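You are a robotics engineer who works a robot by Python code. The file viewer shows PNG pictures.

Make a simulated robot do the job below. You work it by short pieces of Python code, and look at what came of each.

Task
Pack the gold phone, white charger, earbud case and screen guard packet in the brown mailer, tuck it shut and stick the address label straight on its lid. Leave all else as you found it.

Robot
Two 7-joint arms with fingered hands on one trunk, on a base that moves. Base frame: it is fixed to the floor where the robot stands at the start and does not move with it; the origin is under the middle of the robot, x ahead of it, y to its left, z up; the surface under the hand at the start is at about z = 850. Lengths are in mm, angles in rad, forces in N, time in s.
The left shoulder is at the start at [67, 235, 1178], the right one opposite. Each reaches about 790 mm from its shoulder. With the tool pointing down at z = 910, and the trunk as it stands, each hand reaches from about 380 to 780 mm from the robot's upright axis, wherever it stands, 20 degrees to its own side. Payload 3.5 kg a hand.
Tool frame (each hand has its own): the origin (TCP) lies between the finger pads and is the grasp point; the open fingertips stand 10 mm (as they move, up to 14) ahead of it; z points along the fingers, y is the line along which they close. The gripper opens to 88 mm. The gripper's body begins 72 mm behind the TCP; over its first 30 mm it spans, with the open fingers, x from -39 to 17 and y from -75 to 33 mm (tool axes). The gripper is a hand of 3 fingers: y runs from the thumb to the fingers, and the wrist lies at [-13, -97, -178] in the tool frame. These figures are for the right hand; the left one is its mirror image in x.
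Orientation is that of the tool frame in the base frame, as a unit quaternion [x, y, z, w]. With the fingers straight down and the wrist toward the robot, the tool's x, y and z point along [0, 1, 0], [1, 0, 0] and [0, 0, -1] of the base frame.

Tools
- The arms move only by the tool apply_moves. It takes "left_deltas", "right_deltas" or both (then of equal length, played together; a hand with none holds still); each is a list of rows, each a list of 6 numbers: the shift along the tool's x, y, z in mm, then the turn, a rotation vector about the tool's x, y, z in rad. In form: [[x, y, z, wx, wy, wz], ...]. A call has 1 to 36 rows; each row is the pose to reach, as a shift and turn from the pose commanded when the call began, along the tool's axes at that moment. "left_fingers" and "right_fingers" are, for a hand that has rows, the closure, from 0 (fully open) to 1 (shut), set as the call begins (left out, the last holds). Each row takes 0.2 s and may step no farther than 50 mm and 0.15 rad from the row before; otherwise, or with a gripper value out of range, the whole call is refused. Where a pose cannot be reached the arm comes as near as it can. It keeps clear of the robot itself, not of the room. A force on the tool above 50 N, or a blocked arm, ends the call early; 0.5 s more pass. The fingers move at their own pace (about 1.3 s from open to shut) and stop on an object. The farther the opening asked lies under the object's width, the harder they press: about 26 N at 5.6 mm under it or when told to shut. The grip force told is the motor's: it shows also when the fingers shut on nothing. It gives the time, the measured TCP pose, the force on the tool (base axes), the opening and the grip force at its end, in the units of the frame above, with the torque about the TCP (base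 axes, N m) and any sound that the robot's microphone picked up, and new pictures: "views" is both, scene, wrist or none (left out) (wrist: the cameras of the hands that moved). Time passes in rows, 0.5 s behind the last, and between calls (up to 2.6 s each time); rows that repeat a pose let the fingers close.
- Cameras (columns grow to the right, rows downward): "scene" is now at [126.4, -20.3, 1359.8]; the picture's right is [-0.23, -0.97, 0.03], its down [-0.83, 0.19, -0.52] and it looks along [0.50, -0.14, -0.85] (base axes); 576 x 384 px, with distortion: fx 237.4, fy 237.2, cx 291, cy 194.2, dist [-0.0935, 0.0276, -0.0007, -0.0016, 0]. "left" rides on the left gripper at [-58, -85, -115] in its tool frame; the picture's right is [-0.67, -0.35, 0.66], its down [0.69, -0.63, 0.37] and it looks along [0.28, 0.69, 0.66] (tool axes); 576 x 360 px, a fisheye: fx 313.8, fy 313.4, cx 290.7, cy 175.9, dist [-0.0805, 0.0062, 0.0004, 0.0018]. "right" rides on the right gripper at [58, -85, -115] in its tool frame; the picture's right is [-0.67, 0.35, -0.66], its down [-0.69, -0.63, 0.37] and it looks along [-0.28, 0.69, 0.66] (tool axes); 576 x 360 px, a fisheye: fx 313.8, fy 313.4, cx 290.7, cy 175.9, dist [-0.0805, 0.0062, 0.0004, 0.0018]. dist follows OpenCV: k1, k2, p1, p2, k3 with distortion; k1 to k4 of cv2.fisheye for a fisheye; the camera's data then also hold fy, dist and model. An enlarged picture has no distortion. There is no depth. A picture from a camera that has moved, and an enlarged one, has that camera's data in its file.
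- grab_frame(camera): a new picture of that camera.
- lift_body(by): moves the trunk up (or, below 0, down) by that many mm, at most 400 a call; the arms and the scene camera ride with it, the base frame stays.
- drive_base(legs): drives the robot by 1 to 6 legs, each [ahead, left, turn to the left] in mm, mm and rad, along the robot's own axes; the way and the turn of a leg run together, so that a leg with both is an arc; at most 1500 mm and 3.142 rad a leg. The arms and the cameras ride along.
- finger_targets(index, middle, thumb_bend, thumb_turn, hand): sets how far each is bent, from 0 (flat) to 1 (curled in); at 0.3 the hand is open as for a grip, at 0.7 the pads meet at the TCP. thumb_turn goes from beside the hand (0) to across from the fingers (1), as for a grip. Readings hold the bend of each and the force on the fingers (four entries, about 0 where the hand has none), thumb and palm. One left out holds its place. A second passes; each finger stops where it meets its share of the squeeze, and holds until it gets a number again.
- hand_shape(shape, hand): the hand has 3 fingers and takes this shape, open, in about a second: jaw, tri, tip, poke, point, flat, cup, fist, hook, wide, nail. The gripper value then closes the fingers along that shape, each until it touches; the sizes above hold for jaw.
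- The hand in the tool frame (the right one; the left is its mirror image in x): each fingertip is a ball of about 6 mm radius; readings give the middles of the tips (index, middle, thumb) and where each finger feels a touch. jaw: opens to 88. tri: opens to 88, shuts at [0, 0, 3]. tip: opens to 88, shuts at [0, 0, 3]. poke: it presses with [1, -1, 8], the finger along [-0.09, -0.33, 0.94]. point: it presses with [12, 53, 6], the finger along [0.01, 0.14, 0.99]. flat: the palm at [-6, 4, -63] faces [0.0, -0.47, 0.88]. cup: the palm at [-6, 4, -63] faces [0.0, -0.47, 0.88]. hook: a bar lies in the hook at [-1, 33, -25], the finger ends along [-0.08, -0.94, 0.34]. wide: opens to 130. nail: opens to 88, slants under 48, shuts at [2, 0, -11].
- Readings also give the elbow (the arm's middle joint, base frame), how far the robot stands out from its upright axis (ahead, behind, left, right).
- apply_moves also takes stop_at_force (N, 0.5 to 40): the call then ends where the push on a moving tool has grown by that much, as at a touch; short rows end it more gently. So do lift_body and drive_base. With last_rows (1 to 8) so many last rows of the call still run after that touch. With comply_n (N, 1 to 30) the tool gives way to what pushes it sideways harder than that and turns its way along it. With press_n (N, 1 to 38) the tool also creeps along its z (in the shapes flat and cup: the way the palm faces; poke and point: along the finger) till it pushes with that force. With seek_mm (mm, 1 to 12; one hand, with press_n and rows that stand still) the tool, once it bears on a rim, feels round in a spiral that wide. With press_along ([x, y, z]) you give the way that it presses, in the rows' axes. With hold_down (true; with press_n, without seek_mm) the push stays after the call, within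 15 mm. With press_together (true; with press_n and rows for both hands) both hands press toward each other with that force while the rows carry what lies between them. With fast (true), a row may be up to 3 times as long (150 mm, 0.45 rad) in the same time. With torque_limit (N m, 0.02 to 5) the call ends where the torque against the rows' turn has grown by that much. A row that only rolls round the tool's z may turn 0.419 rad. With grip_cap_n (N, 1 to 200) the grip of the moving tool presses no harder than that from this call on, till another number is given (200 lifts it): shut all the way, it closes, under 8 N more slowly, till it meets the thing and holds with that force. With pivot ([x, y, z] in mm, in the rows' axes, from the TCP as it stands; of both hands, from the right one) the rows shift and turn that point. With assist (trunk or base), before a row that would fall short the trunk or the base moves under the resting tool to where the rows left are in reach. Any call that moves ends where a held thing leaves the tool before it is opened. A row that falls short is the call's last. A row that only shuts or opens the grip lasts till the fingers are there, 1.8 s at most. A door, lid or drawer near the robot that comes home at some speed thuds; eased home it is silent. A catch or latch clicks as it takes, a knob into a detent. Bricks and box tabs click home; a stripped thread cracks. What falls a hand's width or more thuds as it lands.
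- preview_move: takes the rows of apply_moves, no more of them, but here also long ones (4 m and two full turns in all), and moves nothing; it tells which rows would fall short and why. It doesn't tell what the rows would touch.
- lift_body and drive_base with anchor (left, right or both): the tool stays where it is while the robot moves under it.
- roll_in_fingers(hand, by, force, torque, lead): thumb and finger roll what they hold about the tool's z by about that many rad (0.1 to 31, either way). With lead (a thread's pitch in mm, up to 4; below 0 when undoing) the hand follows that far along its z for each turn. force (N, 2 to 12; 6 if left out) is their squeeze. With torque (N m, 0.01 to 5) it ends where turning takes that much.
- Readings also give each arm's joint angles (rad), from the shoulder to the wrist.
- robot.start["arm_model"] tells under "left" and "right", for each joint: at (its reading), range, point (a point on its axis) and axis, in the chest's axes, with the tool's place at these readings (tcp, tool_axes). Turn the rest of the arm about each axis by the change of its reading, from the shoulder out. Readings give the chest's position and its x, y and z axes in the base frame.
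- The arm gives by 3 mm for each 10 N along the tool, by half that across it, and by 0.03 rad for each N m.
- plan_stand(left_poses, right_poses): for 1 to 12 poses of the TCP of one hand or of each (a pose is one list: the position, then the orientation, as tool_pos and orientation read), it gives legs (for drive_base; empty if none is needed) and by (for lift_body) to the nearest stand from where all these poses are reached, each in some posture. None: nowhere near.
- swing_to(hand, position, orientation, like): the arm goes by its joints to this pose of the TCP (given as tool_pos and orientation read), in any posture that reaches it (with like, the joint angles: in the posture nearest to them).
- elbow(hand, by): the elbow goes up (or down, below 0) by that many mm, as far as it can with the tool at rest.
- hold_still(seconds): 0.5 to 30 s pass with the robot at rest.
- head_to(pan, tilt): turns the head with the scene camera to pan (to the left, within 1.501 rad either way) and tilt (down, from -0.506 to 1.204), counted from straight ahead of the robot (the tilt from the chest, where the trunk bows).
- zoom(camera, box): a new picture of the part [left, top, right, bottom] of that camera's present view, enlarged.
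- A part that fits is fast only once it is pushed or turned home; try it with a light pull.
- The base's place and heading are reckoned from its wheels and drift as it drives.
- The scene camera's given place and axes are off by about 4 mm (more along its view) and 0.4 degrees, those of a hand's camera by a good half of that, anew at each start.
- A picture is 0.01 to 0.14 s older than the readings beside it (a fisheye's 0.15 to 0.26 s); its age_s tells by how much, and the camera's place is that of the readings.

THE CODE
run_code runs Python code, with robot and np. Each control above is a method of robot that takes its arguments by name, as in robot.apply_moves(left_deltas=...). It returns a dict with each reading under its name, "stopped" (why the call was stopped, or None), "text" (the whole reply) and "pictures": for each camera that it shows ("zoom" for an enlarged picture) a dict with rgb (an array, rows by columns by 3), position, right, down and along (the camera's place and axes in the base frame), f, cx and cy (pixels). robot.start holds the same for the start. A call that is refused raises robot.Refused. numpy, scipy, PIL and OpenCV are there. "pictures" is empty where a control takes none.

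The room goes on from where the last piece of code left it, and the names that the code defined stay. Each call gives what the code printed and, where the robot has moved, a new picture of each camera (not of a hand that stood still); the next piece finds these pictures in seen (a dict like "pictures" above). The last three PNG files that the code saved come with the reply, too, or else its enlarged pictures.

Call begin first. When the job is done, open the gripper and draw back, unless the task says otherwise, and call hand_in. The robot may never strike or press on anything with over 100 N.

Request:
begin()

```text
The code runs in /workdir/runs/start0.
time_s: 0.0
left_tool_pos: [555.7, -5.0, 1148.2]
left_orientation: [0.707, 0.707, 0.0, -0.001]
left_contact_force: [-1.1, 0.2, 0.4]
left_ft_torque: [-0.04, 0.02, -0.01]
left_grip_width: 87.6
left_grip_force: 0.0
left_shape: jaw
left_bend: [0.3, 0.3, 0.3, 0.97]
left_finger forces: [0.1, 0.0, 0.0, 0.0, 0.0, 0.1]
left_fingertips: [[-4.5, 48.8, 1.8], [8.7, 50.2, 3.2], [-0.2, -49.3, 1.3]]
left_joint angles: [1.407, -0.222, 0.077, 1.47, 0.979, -2.834, 1.578]
left_elbow: [320.2, 98.9, 1089.3]
right_tool_pos: [370.3, -283.8, 1062.4]
right_orientation: [0.707, 0.707, -0.001, -0.001]
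right_contact_force: [-1.8, -0.7, -0.2]
right_ft_torque: [-0.02, 0.0, 0.01]
right_grip_width: 87.3
right_grip_force: 0.0
right_shape: jaw
right_bend: [0.3, 0.3, 0.3, 0.97]
right_finger forces: [0.0, 0.1, 0.0, 0.0, 0.0, 0.0]
right_fingertips: [[5.4, 49.1, 2.5], [-8.6, 50.5, 3.5], [-0.5, -50.0, 0.1]]
right_joint angles: [0.499, 1.527, 0.003, 2.517, 1.85, -1.819, 1.656]
right_elbow: [129.7, -533.8, 1170.1]
trunk travel left (down, up): [-245.0, 210.0]
robot x, y, heading: [-2.9, 1.4, 0.003]
stands out: [620.0, 247.0, 317.0, 601.0]
chest position: [8.3, -1.9, 1168.1]
chest axes: [[0.9928, 0.0002, -0.1199], [0.0, 1.0, 0.0017], [0.1199, -0.0017, 0.9928]]
head pan, tilt: [-0.237, 0.902]
at 0 s; pictures: scene, right, left
```

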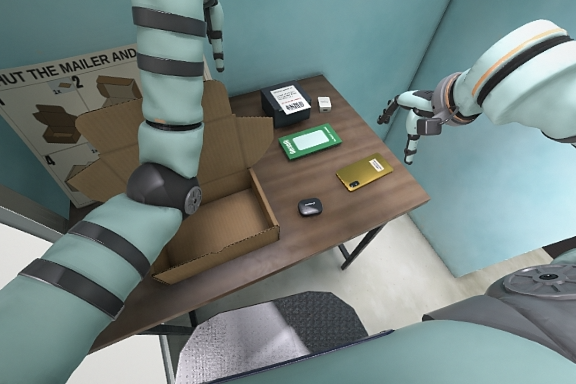

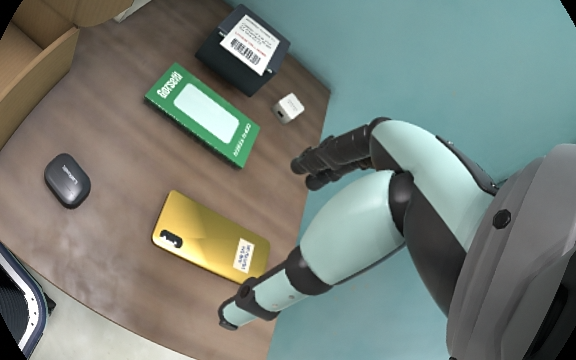

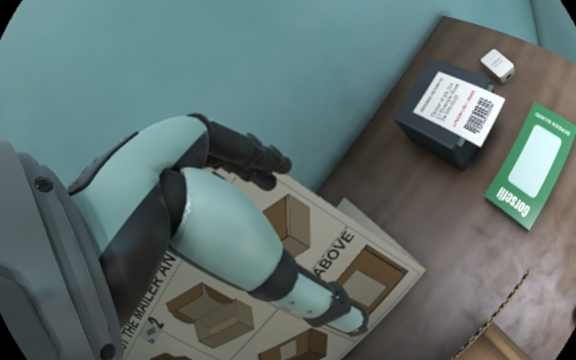

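```python
print(robot.start.keys())
for k,v in robot.start.items():
    if k not in ('pictures','text'): print(k,v)
for c,p in robot.start['pictures'].items():
    print(c,{k:(v if k!='rgb' else v.shape) for k,v in p.items()})
r=robot.zoom(camera='scene',box=[240,70,420,190])
r=robot.zoom(camera='scene',box=[0,40,240,200])
r=robot.zoom(camera='right',box=[180,0,340,110])
import os; print(os.listdir('.'))
```

```text
dict_keys(['stopped', 'text', 'time_s', 'left_tool_pos', 'left_orientation', 'left_contact_force', 'left_ft_torque', 'left_grip_width', 'left_grip_force', 'left_shape', 'left_bend', 'left_finger forces', 'left_fingertips', 'left_joint angles', 'left_elbow', 'right_tool_pos', 'right_orientation', 'right_contact_force', 'right_ft_torque', 'right_grip_width', 'right_grip_force', 'right_shape', 'right_bend', 'right_finger forces', 'right_fingertips', 'right_joint angles', 'right_elbow', 'trunk travel left (down, up)', 'robot x, y, heading', 'stands out', 'chest position', 'chest axes', 'head pan, tilt', 'pictures', 'arm_model'])
stopped None
time_s 0.0
left_tool_pos [555.7, -5.0, 1148.2]
left_orientation [0.707, 0.707, 0.0, -0.001]
left_contact_force [-1.1, 0.2, 0.4]
left_ft_torque [-0.04, 0.02, -0.01]
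left_grip_width 87.6
left_grip_force 0.0
left_shape jaw
left_bend [0.3, 0.3, 0.3, 0.97]
left_finger forces [0.1, 0.0, 0.0, 0.0, 0.0, 0.1]
left_fingertips [[-4.5, 48.8, 1.8], [8.7, 50.2, 3.2], [-0.2, -49.3, 1.3]]
left_joint angles [1.407, -0.222, 0.077, 1.47, 0.979, -2.834, 1.578]
left_elbow [320.2, 98.9, 1089.3]
right_tool_pos [370.3, -283.8, 1062.4]
right_orientation [0.707, 0.707, -0.001, -0.001]
right_contact_force [-1.8, -0.7, -0.2]
right_ft_torque [-0.02, 0.0, 0.01]
right_grip_width 87.3
right_grip_force 0.0
right_shape jaw
right_bend [0.3, 0.3, 0.3, 0.97]
right_finger forces [0.0, 0.1, 0.0, 0.0, 0.0, 0.0]
right_fingertips [[5.4, 49.1, 2.5], [-8.6, 50.5, 3.5], [-0.5, -50.0, 0.1]]
right_joint angles [0.499, 1.527, 0.003, 2.517, 1.85, -1.819, 1.656]
right_elbow [129.7, -533.8, 1170.1]
trunk travel left (down, up) [-245.0, 210.0]
robot x, y, heading [-2.9, 1.4, 0.003]
stands out [620.0, 247.0, 317.0, 601.0]
chest position [8.3, -1.9, 1168.1]
chest axes [[0.9928, 0.0002, -0.1199], [0.0, 1.0, 0.0017], [0.1199, -0.0017, 0.9928]]
head pan, tilt [-0.237, 0.902]
arm_model {'left': {'at': [1.40604, -0.22131, 0.07749, 1.46992, 0.97843, -2.83407, 1.5776], 'range': [[-1.15192, 2.96706], [-0.40143, 2.56563], [-2.56563, 2.56563], [0.03491, 2.51327], [-2.86234, 2.86234], [-2.86234, 2.86234], [-3.00197, 3.00197]], 'point': [[36.8, 175.0, 0.6], [56.4, 237.5, 16.5], [133.7, 198.3, -8.8], [319.9, 100.3, -40.3], [369.9, 64.1, 33.2], [425.2, 12.5, 212.2], [463.4, 12.4, 172.7]], 'axis': [[0.0006, -0.9558, -0.2939], [0.1614, -0.2899, 0.9433], [-0.8561, 0.4344, 0.28], [-0.477, -0.8726, -0.1046], [-0.2841, 0.2657, -0.9212], [-0.9702, 0.0054, -0.2421], [-0.6949, 0.0019, 0.7191]], 'slides': [False, False, False, False, False, False, False], 'tcp': [543.0, -0.6, 47.6], 'tool_axes': [[0.0002, 1.0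, -0.0024], [0.9925, 0.0001, 0.1223], [0.1223, -0.0024, -0.9925]]}, 'right': {'at': [0.49882, 1.52629, 0.00419, 2.51659, 1.8497, -1.81898, 1.65667], 'range': [[-1.15192, 2.96706], [-0.40143, 2.56563], [-2.56563, 2.56563], [0.03491, 2.51327], [-2.86234, 2.86234], [-2.86234, 2.86234], [-3.00197, 3.00197]], 'point': [[36.7, -171.0, 1.2], [46.2, -237.7, 3.7], [60.8, -326.8, 3.4], [120.0, -530.7, 16.1], [178.1, -463.3, 51.9], [252.2, -291.6, 105.0], [290.3, -291.7, 65.4]], 'axis': [[-0.001, -0.9548, 0.2972], [-0.877, -0.142, -0.4591], [0.1613, -0.9869, -0.003], [-0.4564, -0.0773, 0.8864], [0.3812, 0.8832, 0.2733], [0.9688, 0.0751, 0.2363], [0.6924, -0.0008, -0.7215]], 'slides': [False, False, False, False, False, False, False], 'tcp': [369.5, -279.2, -60.0], 'tool_axes': [[-0.0005, 1.0, -0.0016], [0.9929, 0.0006, 0.1187], [0.1187, -0.0015, -0.9929]]}}
scene {'position': array([ 126.4,  -20.3, 1359.8]), 'right': array([-0.2331, -0.9721,  0.0265]), 'down': array([-0.8318,  0.1852, -0.5233]), 'along': array([ 0.5037, -0.144 , -0.8518]), 'f': 237.4, 'cx': 291.0, 'cy': 194.2, 'fy': 237.2, 'dist': array([-0.0935,  0.0276, -0.0007, -0.0016,  0.    ]), 'model': 'radial', 'age_s': 0.096, 'rgb': (384, 576, 3)}
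right {'position': array([ 286.5, -225.1, 1176.4]), 'right': array([ 0.3517, -0.6705,  0.6532]), 'down': array([-0.6303, -0.6855, -0.3644]), 'along': array([ 0.6922, -0.2835, -0.6637]), 'f': 313.8, 'cx': 290.7, 'cy': 175.9, 'fy': 313.4, 'dist': array([-0.0805,  0.0062,  0.0004,  0.0018]), 'model': 'fisheye', 'age_s': 0.222, 'rgb': (360, 576, 3)}
left {'position': array([ 471.6,  -64.3, 1262.7]), 'right': array([-0.3485, -0.6692, -0.6563]), 'down': array([-0.6296,  0.6858, -0.365 ]), 'along': array([ 0.6944,  0.2859, -0.6604]), 'f': 313.8, 'cx': 290.7, 'cy': 175.9, 'fy': 313.4, 'dist': array([-0.0805,  0.0062,  0.0004,  0.0018]), 'model': 'fisheye', 'age_s': 0.251, 'rgb': (360, 576, 3)}
['now.json', '.link', '.new', '.mark', '.shown', 'printed.txt', 'pics']
at 0 s; pictures: 002_zoom.png, 003_zoom.png, 004_zoom.png
```

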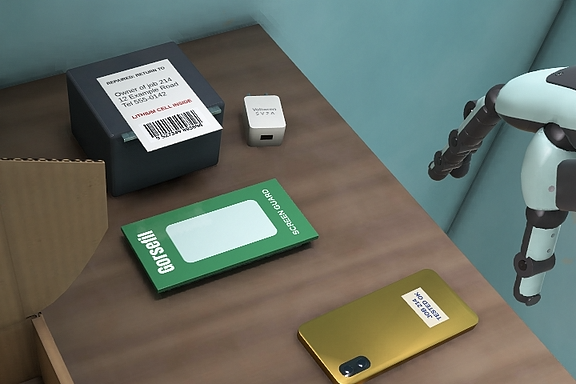

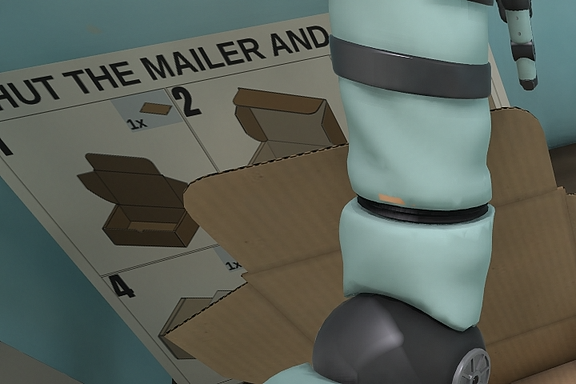

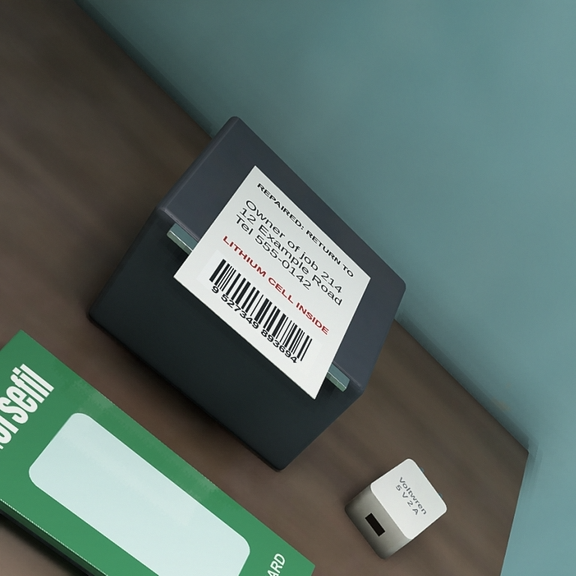

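```python
import numpy as np, cv2
from scipy.spatial.transform import Rotation as R, Slerp
from PIL import Image
np.set_printoptions(precision=3,suppress=True,linewidth=150)
S={'r':robot.start}
def upd(r):
    if 'left_tool_pos' in r: S['r']=r
    return r
def pose(h):
    r=S['r']; return np.array(r[h+'_tool_pos'],float), R.from_quat(r[h+'_orientation'])
def show(r,h=None):
    for hh in ([h] if h else ['left','right']):
        print(hh,'pos',r[hh+'_tool_pos'],'q',r[hh+'_orientation'],'F',r[hh+'_contact_force'],'w',r[hh+'_grip_width'],'gf',r[hh+'_grip_force'],'ff',r.get(hh+'_finger forces'))
    print('t',r['time_s'],'stopped',r['stopped'], {k:v for k,v in r.items() if 'sound' in k})
def rows_to(h,wps,step=40,astep=0.12,start=None):
    p0,R0=pose(h) if start is None else start
    rows=[];pp,Rp=p0,R0
    for (p,Rq) in wps:
        p=np.array(p,float) if p is not None else pp
        if Rq is None: Rq=Rp
        ang=(Rp.inv()*Rq).magnitude()
        n=max(1,int(np.ceil(max(np.linalg.norm(p-pp)/step,ang/astep))))
        sl=Slerp([0,1],R.concatenate([Rp,Rq]))
        for i in range(1,n+1):
            t=i/n; pi=pp+(p-pp)*t; Ri=sl(t)
            rows.append(list(R0.inv().apply(pi-p0))+list((R0.inv()*Ri).as_rotvec()))
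        pp,Rp=p,Rq
    return [[float(x) for x in r] for r in rows]
def go(h,p,Rq=None,f=None,step=40,astep=0.12,hold=0,wps=None,quiet=False,**kw):
    rows=rows_to(h,wps if wps else [(p,Rq)],step,astep)
    rows+= [rows[-1]]*hold
    a={h+'_deltas':rows}
    if f is not None: a[h+'_fingers']=f
    r=upd(robot.apply_moves(**a,**kw))
    if not quiet: show(r,h)
    return r
def prev(h,p,Rq=None,wps=None):
    rows=rows_to(h,wps if wps else [(p,Rq)],45,0.14)
    r=robot.preview_move(**{h+'_deltas':rows}); print(r['text']); return r
def ray(pic,u,v):
    fx=pic['f']; fy=pic.get('fy',fx)
    K=np.array([[fx,0,pic['cx']],[0,fy,pic['cy']],[0,0,1]])
    pt=np.array([[[u,v]]],float)
    m=pic.get('model')
    if m=='fisheye': x,y=cv2.fisheye.undistortPoints(pt,K,np.array(pic['dist'],float))[0,0]
    elif m=='radial': x,y=cv2.undistortPointsIter(pt,K,np.array(pic['dist'],float),None,None,(3,100,1e-9))[0,0]
    else: x,y=(u-pic['cx'])/fx,(v-pic['cy'])/fy
    d=x*np.array(pic['right'])+y*np.array(pic['down'])+np.array(pic['along'])
    return np.array(pic['position'],float),d/np.linalg.norm(d)
def onz(pic,u,v,z):
    o,d=ray(pic,u,v); return o+d*(z-o[2])/d[2]
def tri(*obs):
    A=np.zeros((3,3));b=np.zeros(3);rs=[]
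    for pic,u,v in obs:
        o,d=ray(pic,u,v);M=np.eye(3)-np.outer(d,d);A+=M;b+=M@o;rs.append((o,M))
    p=np.linalg.solve(A,b)
    return p,[round(float(np.linalg.norm(M@(p-o))),1) for o,M in rs]
def proj(pic,P):
    P=np.atleast_2d(np.array(P,float))-np.array(pic['position'])
    c=np.stack([P@pic['right'],P@pic['down'],P@pic['along']],1)
    fx=pic['f']; fy=pic.get('fy',fx)
    K=np.array([[fx,0,pic['cx']],[0,fy,pic['cy']],[0,0,1]])
    m=pic.get('model')
    if m=='fisheye': return cv2.fisheye.projectPoints(c[None],np.zeros(3),np.zeros(3),K,np.array(pic['dist'],float))[0].reshape(-1,2)
    d=np.array(pic['dist'],float) if m=='radial' else np.zeros(5)
    return cv2.projectPoints(c,np.zeros(3),np.zeros(3),K,d)[0].reshape(-1,2)
DOWN=R.from_matrix(np.array([[0,1,0],[1,0,0],[0,0,-1]]).T)
def Rz(a): return R.from_euler('z',a,degrees=True)
def Ry(a): return R.from_euler('y',a,degrees=True)
def Rx(a): return R.from_euler('x',a,degrees=True)
def zm(cam,box): return robot.zoom(camera=cam,box=[int(b) for b in box])['pictures']['zoom']
P0=robot.start['pictures']
prev('left',None,wps=[([520,100,1200],DOWN),([380,400,1180],Rz(20)*DOWN)])
```

```text
left hand would fall short: row 1, 2, 3, 4, 5, 6, 7, 8, 9, 10, 11 (row 1: the arm would meet the robot's body; short by 27.0 mm and 0.0 rad; another posture of the arm reaches the last pose; with assist the robot looks for a place from which the rows are in reach)
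left fingertips at the last pose, as now bent (base frame): [[427.0, 414.0, 1179.0], [423.0, 427.0, 1178.0], [332.0, 385.0, 1179.0]]
at 0 s; pictures: scene
```

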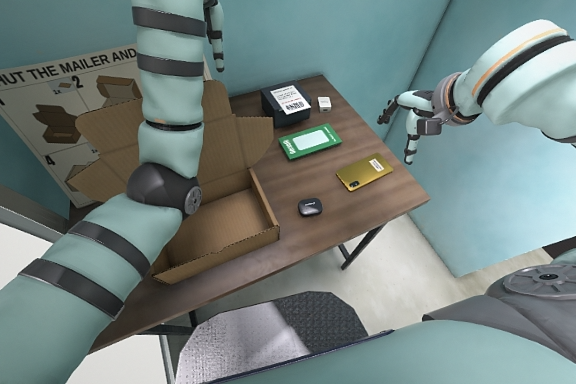

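```python
prev('left',None,wps=[([555,100,1148],DOWN),([500,300,1148],DOWN)])
prev('left',None,wps=[([555,200,1148],Rz(20)*DOWN),([420,380,1148],Rz(20)*DOWN)])
prev('left',None,wps=[([555,200,1148],Rz(-20)*DOWN),([420,380,1148],Rz(-20)*DOWN)])
print(robot.start['text'])
```

```text
left hand would fall short: row 2, 3, 4, 5, 6, 7, 8 (row 2: the arm would meet the robot's body; short by 14.0 mm and 0.0 rad; another posture of the arm reaches the last pose; with assist the robot looks for a place from which the rows are in reach)
left fingertips at the last pose, as now bent (base frame): [[548.0, 297.0, 1147.0], [549.0, 311.0, 1146.0], [449.0, 302.0, 1148.0]]
left hand would fall short: row 2, 3, 4, 5, 6, 7, 8, 9, 10 (row 2: the arm would meet the robot's body; short by 42.0 mm and 0.07 rad; another posture of the arm reaches the last pose; with assist the robot looks for a place from which the rows are in reach)
left fingertips at the last pose, as now bent (base frame): [[467.0, 394.0, 1147.0], [463.0, 407.0, 1146.0], [372.0, 365.0, 1148.0]]
left hand would fall short: row 2, 3, 4, 5, 6, 7, 8, 9, 10 (row 2: the arm would meet the robot's body; short by 15.0 mm and 0.035 rad; another posture of the arm reaches the last pose; with assist the robot looks for a place from which the rows are in reach)
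left fingertips at the last pose, as now bent (base frame): [[463.0, 360.0, 1147.0], [469.0, 373.0, 1146.0], [372.0, 399.0, 1148.0]]
time_s: 0.0
left_tool_pos: [555.7, -5.0, 1148.2]
left_orientation: [0.707, 0.707, 0.0, -0.001]
left_contact_force: [-1.1, 0.2, 0.4]
left_ft_torque: [-0.04, 0.02, -0.01]
left_grip_width: 87.6
left_grip_force: 0.0
left_shape: jaw
left_bend: [0.3, 0.3, 0.3, 0.97]
left_finger forces: [0.1, 0.0, 0.0, 0.0, 0.0, 0.1]
left_fingertips: [[-4.5, 48.8, 1.8], [8.7, 50.2, 3.2], [-0.2, -49.3, 1.3]]
left_joint angles: [1.407, -0.222, 0.077, 1.47, 0.979, -2.834, 1.578]
left_elbow: [320.2, 98.9, 1089.3]
right_tool_pos: [370.3, -283.8, 1062.4]
right_orientation: [0.707, 0.707, -0.001, -0.001]
right_contact_force: [-1.8, -0.7, -0.2]
right_ft_torque: [-0.02, 0.0, 0.01]
right_grip_width: 87.3
right_grip_force: 0.0
right_shape: jaw
right_bend: [0.3, 0.3, 0.3, 0.97]
right_finger forces: [0.0, 0.1, 0.0, 0.0, 0.0, 0.0]
right_fingertips: [[5.4, 49.1, 2.5], [-8.6, 50.5, 3.5], [-0.5, -50.0, 0.1]]
right_joint angles: [0.499, 1.527, 0.003, 2.517, 1.85, -1.819, 1.656]
right_elbow: [129.7, -533.8, 1170.1]
trunk travel left (down, up): [-245.0, 210.0]
robot x, y, heading: [-2.9, 1.4, 0.003]
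stands out: [620.0, 247.0, 317.0, 601.0]
chest position: [8.3, -1.9, 1168.1]
chest axes: [[0.9928, 0.0002, -0.1199], [0.0, 1.0, 0.0017], [0.1199, -0.0017, 0.9928]]
head pan, tilt: [-0.237, 0.902]
at 0 s; pictures: scene
```

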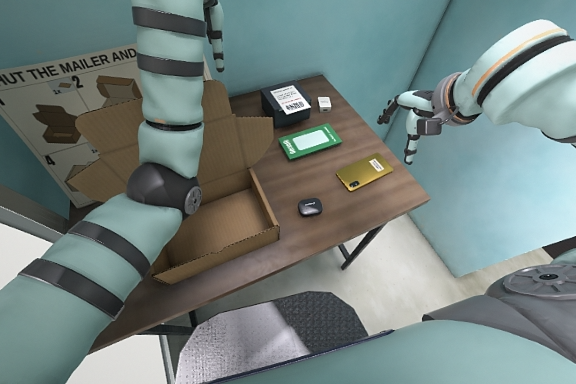

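```python
AM=robot.start['arm_model']
def chest(r=None):
    r=r or S['r']; return np.array(r['chest position'],float), np.array(r['chest axes'],float).T
def fk(h,q,ch=None):
    m=AM[h]; Rm=np.eye(3); t=np.zeros(3); pts=[];axs=[]
    for i in range(7):
        a=np.array(m['axis'][i]);a=a/np.linalg.norm(a);p=np.array(m['point'][i])
        pts.append(Rm@p+t);axs.append(Rm@a)
        Ri=R.from_rotvec(a*(q[i]-m['at'][i])).as_matrix()
        t=Rm@(p-Ri@p)+t; Rm=Rm@Ri
    tcp=Rm@np.array(m['tcp'])+t; ax=Rm@np.array(m['tool_axes']).T
    cp,cR=ch or chest()
    return cR@tcp+cp, R.from_matrix(cR@ax), np.array([cR@p+cp for p in pts]), np.array([cR@a for a in axs])
for h in ['left','right']:
    p,Rq,pts,axs=fk(h,robot.start[h+'_joint angles']);print(p,Rq.as_quat());print(pts)
p,Rq,pts,_=fk('left',robot.start['right_joint angles']);print(p,Rq.as_quat());print(pts)
sc=P0['scene']
for n,(u,v) in dict(tabFR=(430,200),tabBR=(323,73),tabF=(90,352),phone=(364,172),buds=(310,207),guard=(310,142),chg=(324,105),boxFR=(279,240),boxFL=(168,285),disp=(278,127)).items():
    print(n,onz(sc,u,v,850))
print(tri((sc,323,73),(P0['right'],331,91),(P0['left'],444,16)))
print(tri((sc,324,100),(P0['right'],291,105),(P0['left'],497,62)))
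print(tri((sc,310,203),(P0['right'],70,175)))
```

```text
[ 552.832   -3.121 1150.69 ] [0.708 0.707 0.001 0.002]
[[  44.907  173.106 1164.581]
 [  66.277  235.578 1178.14 ]
 [ 139.976  196.361 1143.749]
 [ 321.001   98.262 1090.134]
 [ 379.346   61.873 1157.102]
 [ 455.482    9.872 1328.164]
 [ 488.708    9.786 1284.396]]
[ 367.702 -280.981 1063.451] [ 0.707  0.708 -0.001 -0.   ]
[[  44.88  -172.895 1164.6  ]
 [  54.614 -239.597 1165.831]
 [  69.056 -328.697 1163.693]
 [ 129.323 -532.613 1168.974]
 [ 191.308 -465.221 1197.545]
 [ 271.242 -293.536 1241.431]
 [ 304.27  -293.59  1197.511]]
[ 367.711  281.164 1063.378] [ 0.708  0.707 -0.    -0.001]
[[  44.907  173.106 1164.581]
 [  54.673  239.787 1165.808]
 [  69.056  328.898 1163.701]
 [ 129.365  532.863 1168.974]
 [ 191.378  465.383 1197.5  ]
 [ 271.369  293.819 1241.426]
 [ 304.347  293.812 1197.471]]
tabFR [ 331.27  -457.524  850.   ]
tabBR [ 931.887 -354.059  850.   ]
tabF [174.371 336.186 850.   ]
phone [ 453.703 -318.009  850.   ]
buds [ 381.936 -143.345  850.   ]
guard [ 591.005 -203.146  850.   ]
chg [ 746.039 -297.099  850.   ]
boxFR [315.596 -51.721 850.   ]
boxFL [268.1   193.696 850.   ]
disp [ 672.297 -124.112  850.   ]
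(array([ 900.918, -344.487,  862.9  ]), [6.0, 3.9, 2.3])
(array([ 720.505, -288.735,  883.39 ]), [6.9, 5.6, 3.3])
(array([ 382.745, -143.448,  864.658]), [2.3, 2.3])
at 0 s; pictures: none, as the robot has not moved
```

```python
r=upd(robot.lift_body(by=100)); show(r); print(r['chest position'],r['chest axes'],r['trunk travel left (down, up)'])
q0=np.array(r['left_joint angles']);q1=np.array([0.499, 1.527, 0.003, 2.4, 1.85, -1.819, 1.656])
for t in np.linspace(0,1,8):
    p,Rq,pts,_=fk('left',q0+(q1-q0)*t);print(p,pts[3],pts[5])
```

```text
left pos [557.2, -4.8, 1247.2] q [0.707, 0.708, -0.001, -0.002] F [0.2, 0.3, -0.2] w 87.6 gf 0.0 ff [0.0, 0.0, 0.0, 0.0, 0.0, 0.0]
right pos [371.4, -283.2, 1159.8] q [0.707, 0.707, 0.002, 0.0] F [0.6, 0.2, 0.0] w 87.4 gf 0.1 ff [0.0, 0.0, 0.0, 0.0, 0.0, 0.1]
t 1.8 stopped None {}
[-17.5, -1.7, 1272.0] [[0.9994, 0.0001, -0.0351], [0.0, 1.0, 0.0013], [0.0351, -0.0013, 0.9994]] [-345.0, 110.0]
[ 553.201   -2.674 1250.118] [ 339.504  209.695 1258.124] [ 456.69     9.858 1428.083]
[ 563.809   68.714 1241.231] [ 334.486  276.639 1234.581] [ 467.818   99.421 1417.258]
[ 558.938  139.079 1234.444] [ 314.059  341.282 1215.915] [ 457.825  180.124 1405.424]
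[ 539.247  202.04  1230.305] [ 280.685  400.37  1205.748] [ 430.568  245.688 1395.913]
[ 507.427  251.929 1228.208] [ 238.119  451.036 1206.736] [ 391.865  291.922 1390.037]
[ 467.29   285.27  1225.988] [ 191.005  490.979 1220.247] [ 347.999  317.358 1386.868]
[ 422.304  301.795 1220.262] [ 144.379  518.598 1246.18 ] [ 304.189  323.424 1383.736]
[ 374.187  304.668 1207.633] [ 103.13   533.057 1282.948] [ 263.452  314.096 1377.315]
at 2 s; pictures: scene, right, left
```

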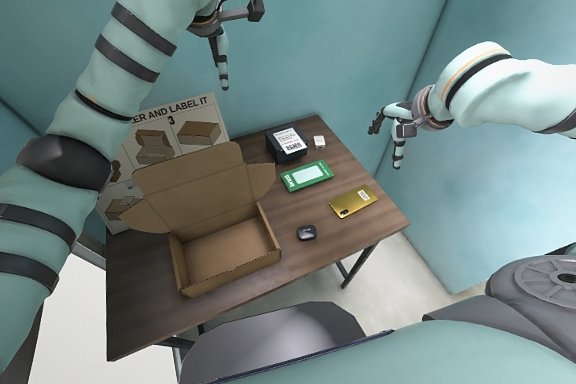

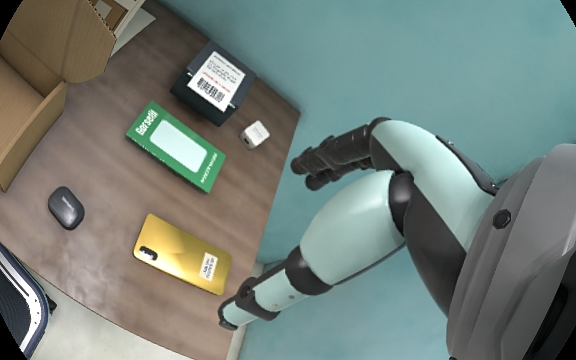

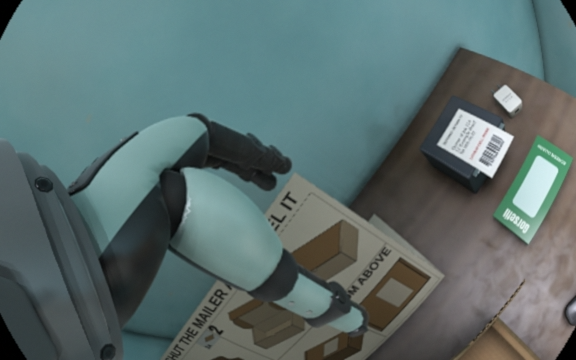

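```python
P1=dict(seen)
r=upd(robot.swing_to(hand='left',position=[380,310,1200],orientation=list(DOWN.as_quat()),like=list(q1))); show(r); print(r['left_joint angles'],r['left_elbow'])
r=upd(robot.head_to(pan=0.15,tilt=0.85))
P2=r['pictures']
```

```text
left pos [545.7, 188.1, 1226.0] q [0.672, 0.731, -0.073, 0.093] F [-0.1, 0.0, -0.5] w 87.9 gf 0.1 ff [0.0, 0.1, 0.0, 0.0, 0.1, 0.1]
right pos [370.2, -280.7, 1162.2] q [0.708, 0.706, 0.001, 0.0] F [-0.5, -0.1, 0.2] w 87.4 gf 0.0 ff [0.0, 0.1, 0.1, 0.0, 0.1, 0.0]
t 4.2 stopped stopped (left hand): the arm was blocked (forearm on something outside); the commanded pose is now the measured one {}
[1.065, 0.738, -0.291, 1.77, 1.632, -2.197, 1.653] [290.4, 386.1, 1201.8]
at 5 s; hardest press of base, trunk or arm so far: 34 N; pictures: scene, left
```

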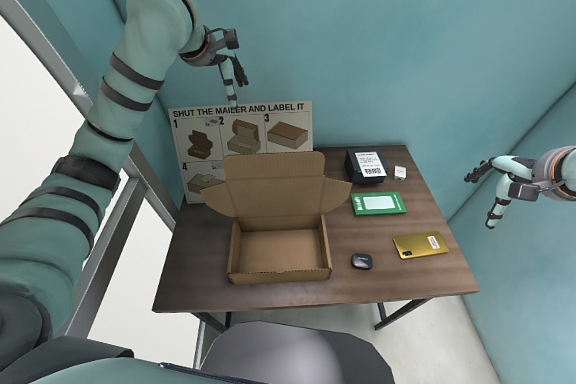

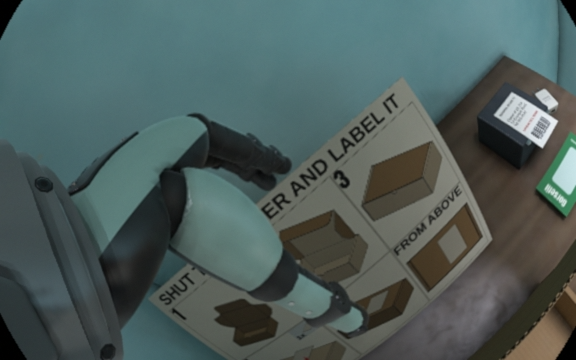

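```python
r=upd(robot.head_to(pan=1.1,tilt=0.5)); A=r['pictures']['scene']; Image.fromarray(A['rgb']).save('a.png'); print(r['text'])
r=upd(robot.head_to(pan=-1.2,tilt=0.7)); B=r['pictures']['scene']; Image.fromarray(B['rgb']).save('b.png')
r=upd(robot.head_to(pan=1.45,tilt=1.0)); C=r['pictures']['scene']; Image.fromarray(C['rgb']).save('c.png')
sc=P2['scene']
for n,(u,v) in dict(tabFR=(480,291),tabBR=(406,145),tabFL=(153,311),tabL=(183,205)).items():
    print(n,onz(sc,u,v,850))
```

```text
time_s: 7.1
left_tool_pos: [544.8, 185.4, 1226.1]
left_orientation: [0.672, 0.731, -0.073, 0.093]
left_contact_force: [0.2, -0.3, -0.1]
left_ft_torque: [-0.02, 0.03, 0.03]
left_grip_width: 87.9
left_grip_force: 0.1
left_shape: jaw
left_bend: [0.3, 0.3, 0.3, 0.97]
left_finger forces: [0.0, 0.1, 0.0, 0.0, 0.0, 0.1]
left_fingertips: [[-4.5, 48.8, 1.8], [8.7, 50.2, 3.2], [-0.2, -49.3, 1.3]]
left_joint angles: [1.066, 0.738, -0.291, 1.772, 1.632, -2.197, 1.653]
left_elbow: [292.9, 384.2, 1203.5]
right_tool_pos: [371.1, -282.2, 1161.4]
right_orientation: [0.708, 0.706, 0.001, 0.0]
right_contact_force: [-0.4, 0.4, 0.0]
right_ft_torque: [0.01, -0.01, 0.0]
right_grip_width: 87.4
right_grip_force: 0.1
right_shape: jaw
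right_bend: [0.3, 0.3, 0.3, 0.97]
right_finger forces: [0.0, 0.0, 0.0, 0.0, 0.0, 0.0]
right_fingertips: [[5.4, 49.1, 2.5], [-8.6, 50.5, 3.5], [-0.5, -50.0, 0.1]]
right_joint angles: [0.805, 1.682, -0.517, 2.457, 1.705, -1.511, 1.576]
right_elbow: [103.7, -527.1, 1328.0]
trunk travel left (down, up): [-345.0, 109.0]
robot x, y, heading: [-2.8, 1.5, -0.001]
stands out: [607.0, 247.0, 461.0, 596.0]
chest position: [-18.5, -1.3, 1269.7]
chest axes: [[0.9994, -0.003, -0.0355], [0.003, 1.0, 0.0005], [0.0355, -0.0006, 0.9994]]
head pan, tilt: [1.1, 0.497]
hardest press of base, trunk or arm so far: 34 N
stops so far: 1
tabFR [ 332.298 -460.343  850.   ]
tabBR [ 923.81  -352.206  850.   ]
tabFL [167.635 376.043 850.   ]
tabL [495.072 438.354 850.   ]
at 12 s; hardest press of base, trunk or arm so far: 34 N; pictures: scene, a.png, b.png, c.png
```

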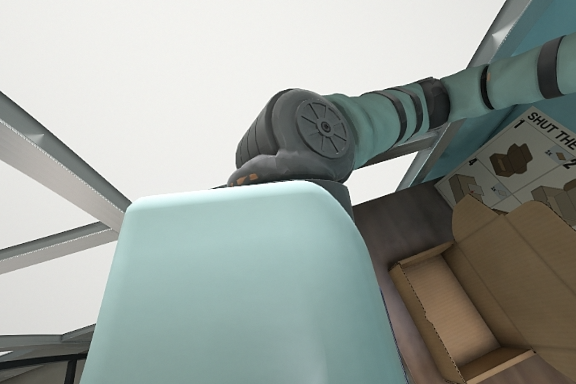

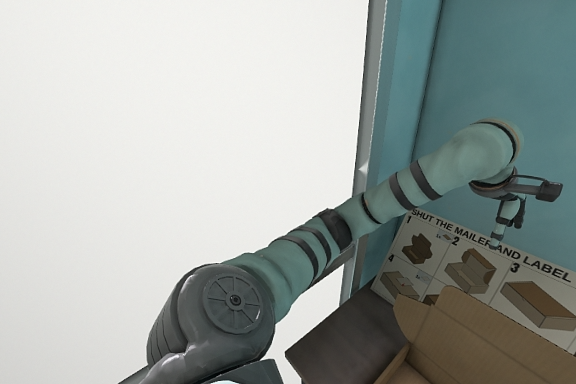

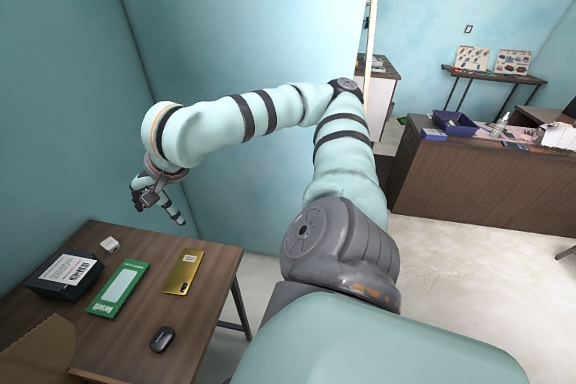

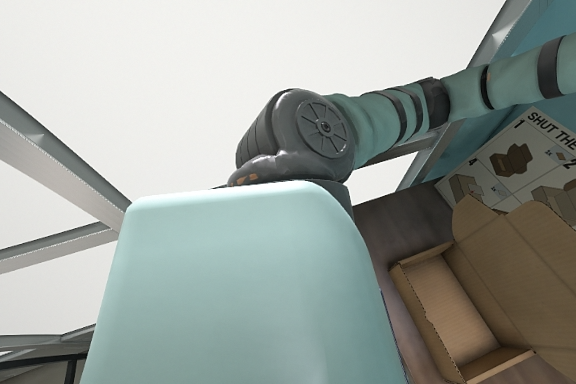

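```python
TH=10.7
def uv(p):
    p=np.array(p,float); return Rz(-TH).apply(p)
def xy(p): return Rz(TH).apply(np.array(p,float))
for (u,v) in [(243,249),(278,257)]:
    print('right wall floor',uv(onz(B,u,v,0)))
sc=P2['scene']
for (u,v) in [(472,325),(482,365)]:
    print('right wall floor',uv(onz(sc,u,v,0)))
sc=P1['scene']
for (u,v) in [(405,235),(452,295),(485,282)]:
    print('right wall floor',uv(onz(sc,u,v,0)))
sc=P0['scene']
for (u,v) in [(413,217),(456,277),(540,250)]:
    print('right wall floor',uv(onz(sc,u,v,0)))
for (u,v) in [(392,213),(560,235)]:
    print('counter floor',uv(onz(B,u,v,0)))
r=upd(robot.elbow(hand='left',by=-50)); show(r); print(r['left_elbow'],uv(r['left_elbow']),r['left_joint angles'],r['stands out'])
r=upd(robot.head_to(pan=-1.5,tilt=0.9)); Image.fromarray(r['pictures']['scene']['rgb']).save('b.png'); B2=r['pictures']['scene']
r=upd(robot.head_to(pan=1.5,tilt=0.5)); Image.fromarray(r['pictures']['scene']['rgb']).save('a.png'); A2=r['pictures']['scene']
r=upd(robot.head_to(pan=0.18,tilt=0.85))
```

```text
right wall floor [  524.895 -1084.875     0.   ]
right wall floor [  251.005 -1069.706     0.   ]
right wall floor [  264.987 -1055.059     0.   ]
right wall floor [   75.539 -1012.074     0.   ]
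right wall floor [  411.055 -1074.226     0.   ]
right wall floor [  -45.498 -1078.773     0.   ]
right wall floor [  -85.242 -1340.657     0.   ]
right wall floor [  386.927 -1088.322     0.   ]
right wall floor [  -41.54  -1079.571     0.   ]
right wall floor [ -165.404 -1737.379     0.   ]
counter floor [ -662.888 -1725.859     0.   ]
counter floor [-2199.311 -1753.16      0.   ]
left pos [545.0, 184.9, 1225.6] q [0.672, 0.731, -0.073, 0.093] F [-0.3, -0.5, -1.3] w 87.9 gf 0.1 ff [0.0, 0.0, 0.0, 0.0, 0.0, 0.1]
right pos [371.1, -282.6, 1161.5] q [0.708, 0.706, 0.001, 0.0] F [-0.2, -0.2, 0.0] w 87.4 gf 0.2 ff [0.0, 0.0, 0.0, 0.0, 0.0, 0.1]
t 13.5 stopped None {}
[307.1, 304.6, 1154.0] [ 358.314  242.286 1154.   ] [1.023, 0.408, 0.014, 1.766, 1.581, -2.62, 1.676] [607.0, 247.0, 370.0, 597.0]
at 21 s; hardest press of base, trunk or arm so far: 34 N; pictures: scene, b.png, a.png
```

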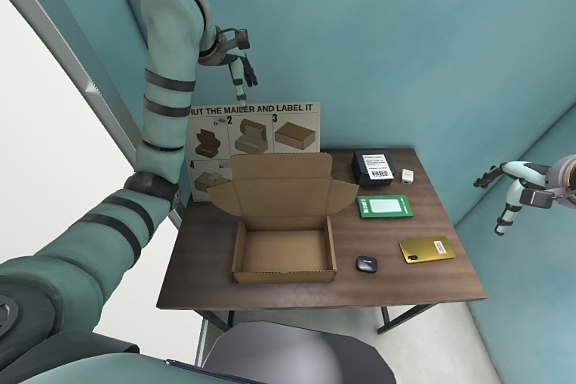

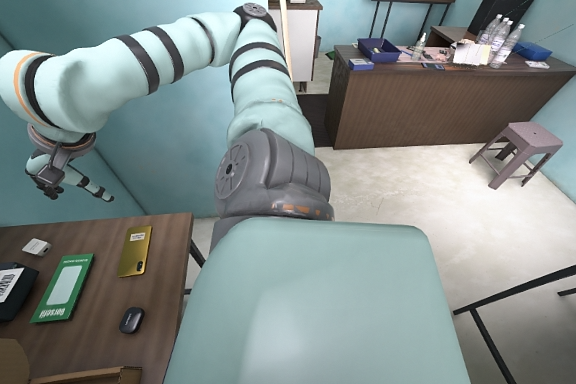

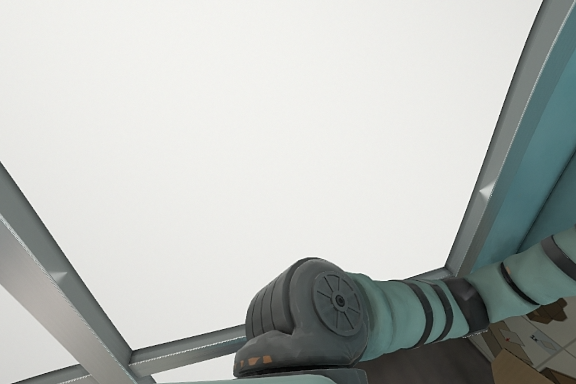

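```python
print(uv(onz(B2,455,313,0)),uv(onz(B2,576,270,0)),uv(onz(B2,510,384,0)),uv(onz(B2,560,294,0)))
print(uv(onz(B2,455,313,700)),uv(onz(B2,576,270,700)))
r=upd(robot.head_to(pan=-1.5,tilt=1.2)); Image.fromarray(r['pictures']['scene']['rgb']).save('b.png'); B3=r['pictures']['scene']
r=upd(robot.head_to(pan=-1.5,tilt=0.5)); Image.fromarray(r['pictures']['scene']['rgb']).save('c.png'); B4=r['pictures']['scene']
r=upd(robot.head_to(pan=1.5,tilt=1.2)); Image.fromarray(r['pictures']['scene']['rgb']).save('a.png'); A3=r['pictures']['scene']
r=upd(robot.head_to(pan=0.18,tilt=0.85))
```

```text
[-1074.239  -223.918     0.   ] [-2126.481  -363.298     0.   ] [-1187.985   138.709     0.   ] [-1863.962  -231.649     0.   ]
[-563.208 -154.91   700.   ] [-1115.301  -228.04    700.   ]
at 30 s; hardest press of base, trunk or arm so far: 34 N; pictures: scene, b.png, c.png, a.png
```

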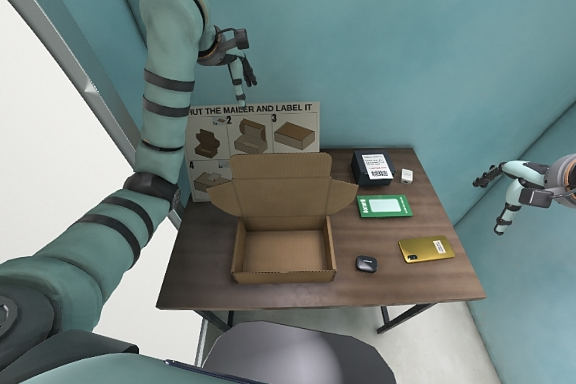

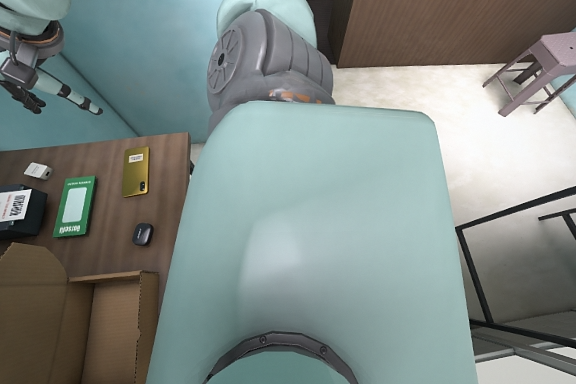

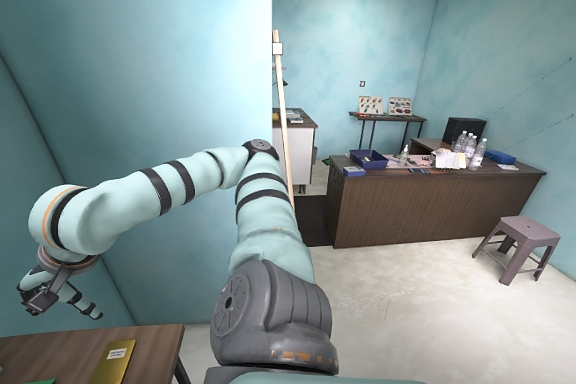

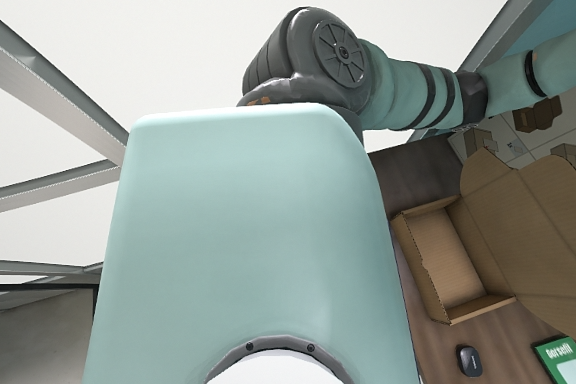

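```python
P3=dict(seen)
z1=zm('scene',[180,95,330,205])
z2=zm('scene',[200,140,370,295])
z3=zm('left',[220,130,500,360])
sc=P3['scene']
for (u,v) in [(230,327),(383,331)]: print(uv(onz(sc,u,v,0)))
print(S['r']['text'])
```

```text
[334.086 347.387   0.   ]
[ 297.058 -512.301    0.   ]
time_s: 29.8
left_tool_pos: [545.0, 185.1, 1225.6]
left_orientation: [0.673, 0.731, -0.072, 0.092]
left_contact_force: [0.2, -0.8, -0.3]
left_ft_torque: [-0.01, 0.0, -0.01]
left_grip_width: 87.9
left_grip_force: 0.0
left_shape: jaw
left_bend: [0.3, 0.3, 0.3, 0.97]
left_finger forces: [0.1, 0.0, 0.0, 0.1, 0.0, 0.1]
left_fingertips: [[-4.5, 48.8, 1.8], [8.7, 50.2, 3.2], [-0.2, -49.3, 1.3]]
left_joint angles: [1.023, 0.408, 0.012, 1.766, 1.581, -2.62, 1.676]
left_elbow: [307.1, 304.6, 1154.0]
right_tool_pos: [371.0, -282.5, 1161.3]
right_orientation: [0.708, 0.706, 0.001, 0.0]
right_contact_force: [-0.4, 0.0, -0.3]
right_ft_torque: [0.0, -0.01, 0.0]
right_grip_width: 87.4
right_grip_force: 0.0
right_shape: jaw
right_bend: [0.3, 0.3, 0.3, 0.97]
right_finger forces: [0.1, 0.1, 0.0, 0.0, 0.0, 0.0]
right_fingertips: [[5.4, 49.1, 2.5], [-8.6, 50.5, 3.5], [-0.5, -50.0, 0.1]]
right_joint angles: [0.806, 1.684, -0.515, 2.457, 1.709, -1.513, 1.574]
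right_elbow: [103.7, -527.1, 1328.0]
trunk travel left (down, up): [-345.0, 109.0]
robot x, y, heading: [-2.9, 1.5, -0.001]
stands out: [607.0, 247.0, 371.0, 596.0]
chest position: [-16.3, -1.3, 1270.1]
chest axes: [[0.9994, -0.003, -0.0359], [0.003, 1.0, 0.0007], [0.0359, -0.0008, 0.9994]]
head pan, tilt: [0.18, 0.848]
hardest press of base, trunk or arm so far: 34 N
stops so far: 1
at 30 s; hardest press of base, trunk or arm so far: 34 N; pictures: 030_zoom.png, 031_zoom.png, 032_zoom.png
```

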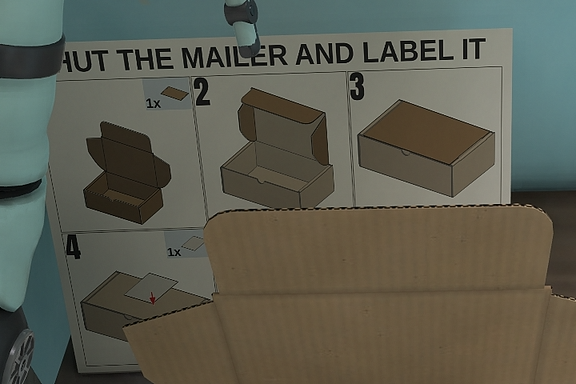

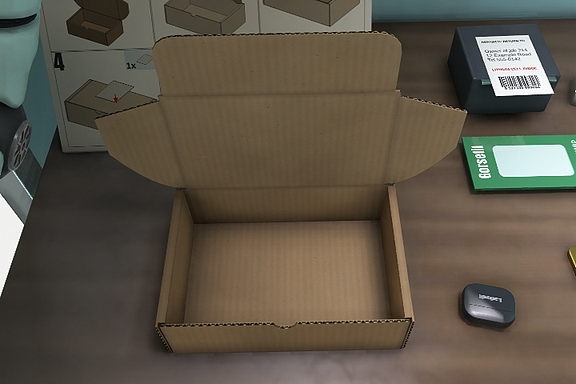

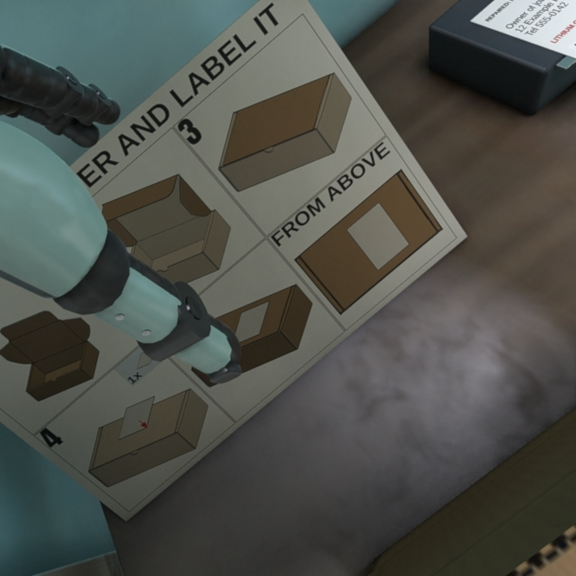

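```python
r=upd(robot.drive_base(legs=[[-80,-150,0],[0,0,0.187]])); show(r); print(r['robot x, y, heading'],r['left_elbow'],uv(r['left_elbow']))
r=upd(robot.head_to(pan=-1.5,tilt=1.2)); Image.fromarray(r['pictures']['scene']['rgb']).save('b.png'); B5=r['pictures']['scene']
r=upd(robot.head_to(pan=0.0,tilt=0.85))
```

```text
left pos [422.3, 134.5, 1225.4] q [0.602, 0.789, -0.065, 0.099] F [-1.0, 0.7, -1.1] w 87.9 gf 0.1 ff [0.0, 0.1, 0.0, 0.1, 0.0, 0.1]
right pos [336.1, -357.5, 1163.5] q [0.64, 0.768, 0.002, 0.0] F [-0.4, 0.2, 0.0] w 87.4 gf 0.0 ff [0.1, 0.0, 0.0, 0.0, 0.1, 0.0]
t 32.1 stopped None {}
[-82.2, -143.3, 0.177] [164.0, 212.7, 1153.4] [ 200.64   178.552 1153.4  ]
at 36 s; hardest press of base, trunk or arm so far: 34 N; pictures: scene, right, left, b.png
```

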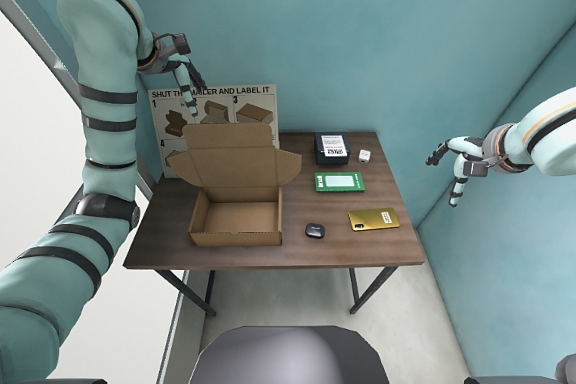

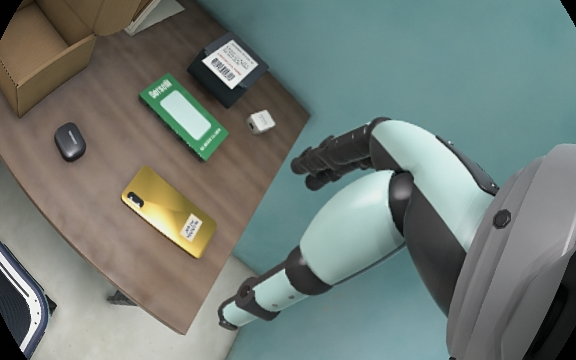

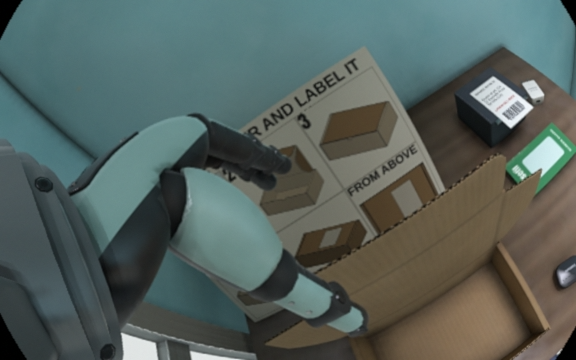

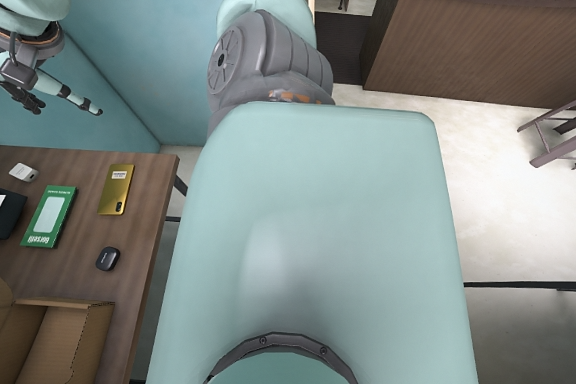

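```python
P4=dict(seen)
Zs1=zm('scene',[295,160,415,250])
Zr1=zm('right',[40,60,240,270])
Zs2=zm('scene',[300,120,390,180])
sc=P4['scene']
for n,(u,v) in dict(tabFR=(426,261),tabBR=(375,131),tabFL=(123,265)).items():
    print(n,uv(onz(sc,u,v,850)))
```

```text
tabFR [ 243.647 -517.18   850.   ]
tabBR [ 850.937 -510.301  850.   ]
tabFL [236.606 342.812 850.   ]
at 36 s; hardest press of base, trunk or arm so far: 34 N; pictures: 037_zoom.png, 038_zoom.png, 039_zoom.png
```

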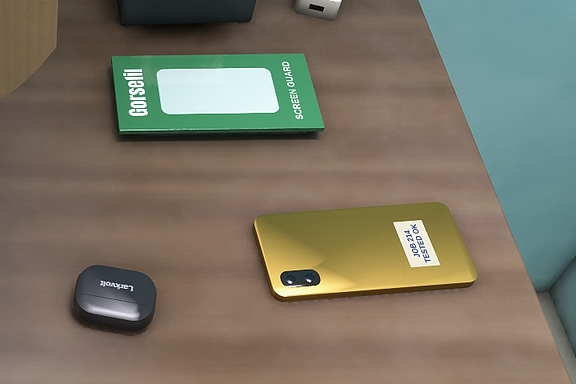

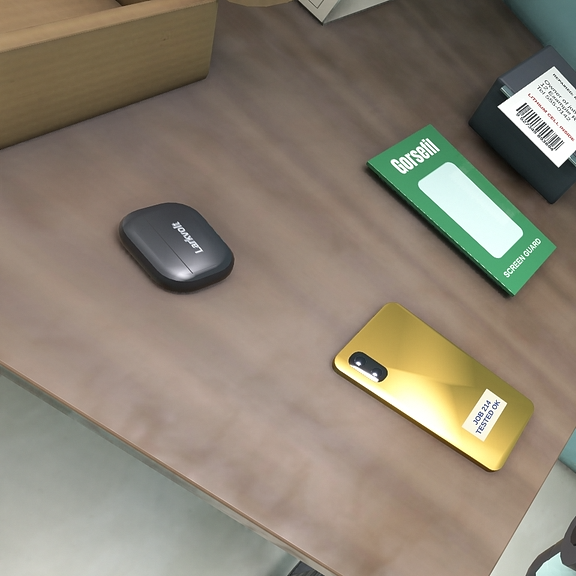

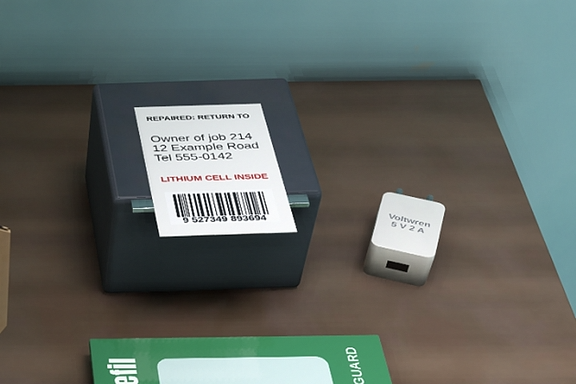

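```python
TH=11.2
def T(*obs):
    p,e=tri(*obs); return uv(p).round(1),e
def O(pic,u,v,z): return uv(onz(pic,u,v,z)).round(1)
for a,b in [((111,56),(432,124)),((119,130),(367,162)),((325,128),(513,295)),((303,53),(556,246))]:
    print('guard',T((Zs1,*a),(Zr1,*b)),O(Zs1,*a,860),O(Zr1,*b,860))
for a,b in [((252,217),(392,298)),((274,298),(331,360)),((480,281),(498,475)),((444,200),(538,406))]:
    print('phone',T((Zs1,*a),(Zr1,*b)),O(Zs1,*a,858),O(Zr1,*b,858))
print('sticker',T((Zs1,392,222),(Zr1,485,389)),T((Zs1,440,265),(Zr1,484,441)))
print('buds',T((Zs1,116,285),(Zr1,187,237)))
Zs3=zm('scene',[160,115,310,255])
Zr3=zm('right',[0,0,150,130])
Zl3=zm('left',[340,130,576,360])
```

```text
guard (array([ 586.6, -225.3,  854.4]), [0.5, 0.5]) [ 581.9 -224.5  860. ] [ 580.4 -227.1  860. ]
guard (array([ 497.8, -224.9,  857.2]), [1.7, 1.7]) [ 497.6 -224.4  860. ] [ 493.4 -226.4  860. ]
guard (array([ 491.9, -391.5,  863.6]), [1.5, 1.5]) [ 496.9 -393.1  860. ] [ 492.8 -392.   860. ]
guard (array([ 580.9, -392.1,  859.9]), [1.4, 1.4]) [ 582.7 -392.4  860. ] [ 578.9 -392.   860. ]
phone (array([ 415.1, -321.3,  851. ]), [0.6, 0.6]) [ 410.9 -319.   858. ] [ 410.5 -322.   858. ]
phone (array([ 345.1, -325.5,  849.4]), [0.1, 0.1]) [ 340.  -322.9  858. ] [ 341.7 -326.1  858. ]
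phone (array([ 351.5, -477.2,  855.7]), [1.6, 1.6]) [ 351.6 -475.2  858. ] [ 349.1 -477.3  858. ]
phone (array([ 427. , -474.6,  851. ]), [2.2, 2.2]) [ 424.4 -470.3  858. ] [ 420.6 -473.2  858. ]
sticker (array([ 403.2, -425.7,  856.8]), [1.9, 1.9]) (array([ 366.4, -451.8,  855.3]), [1.0, 1.0])
buds (array([ 347.8, -209.9,  863.8]), [1.2, 1.2])
at 36 s; hardest press of base, trunk or arm so far: 34 N; pictures: 040_zoom.png, 041_zoom.png, 042_zoom.png
```

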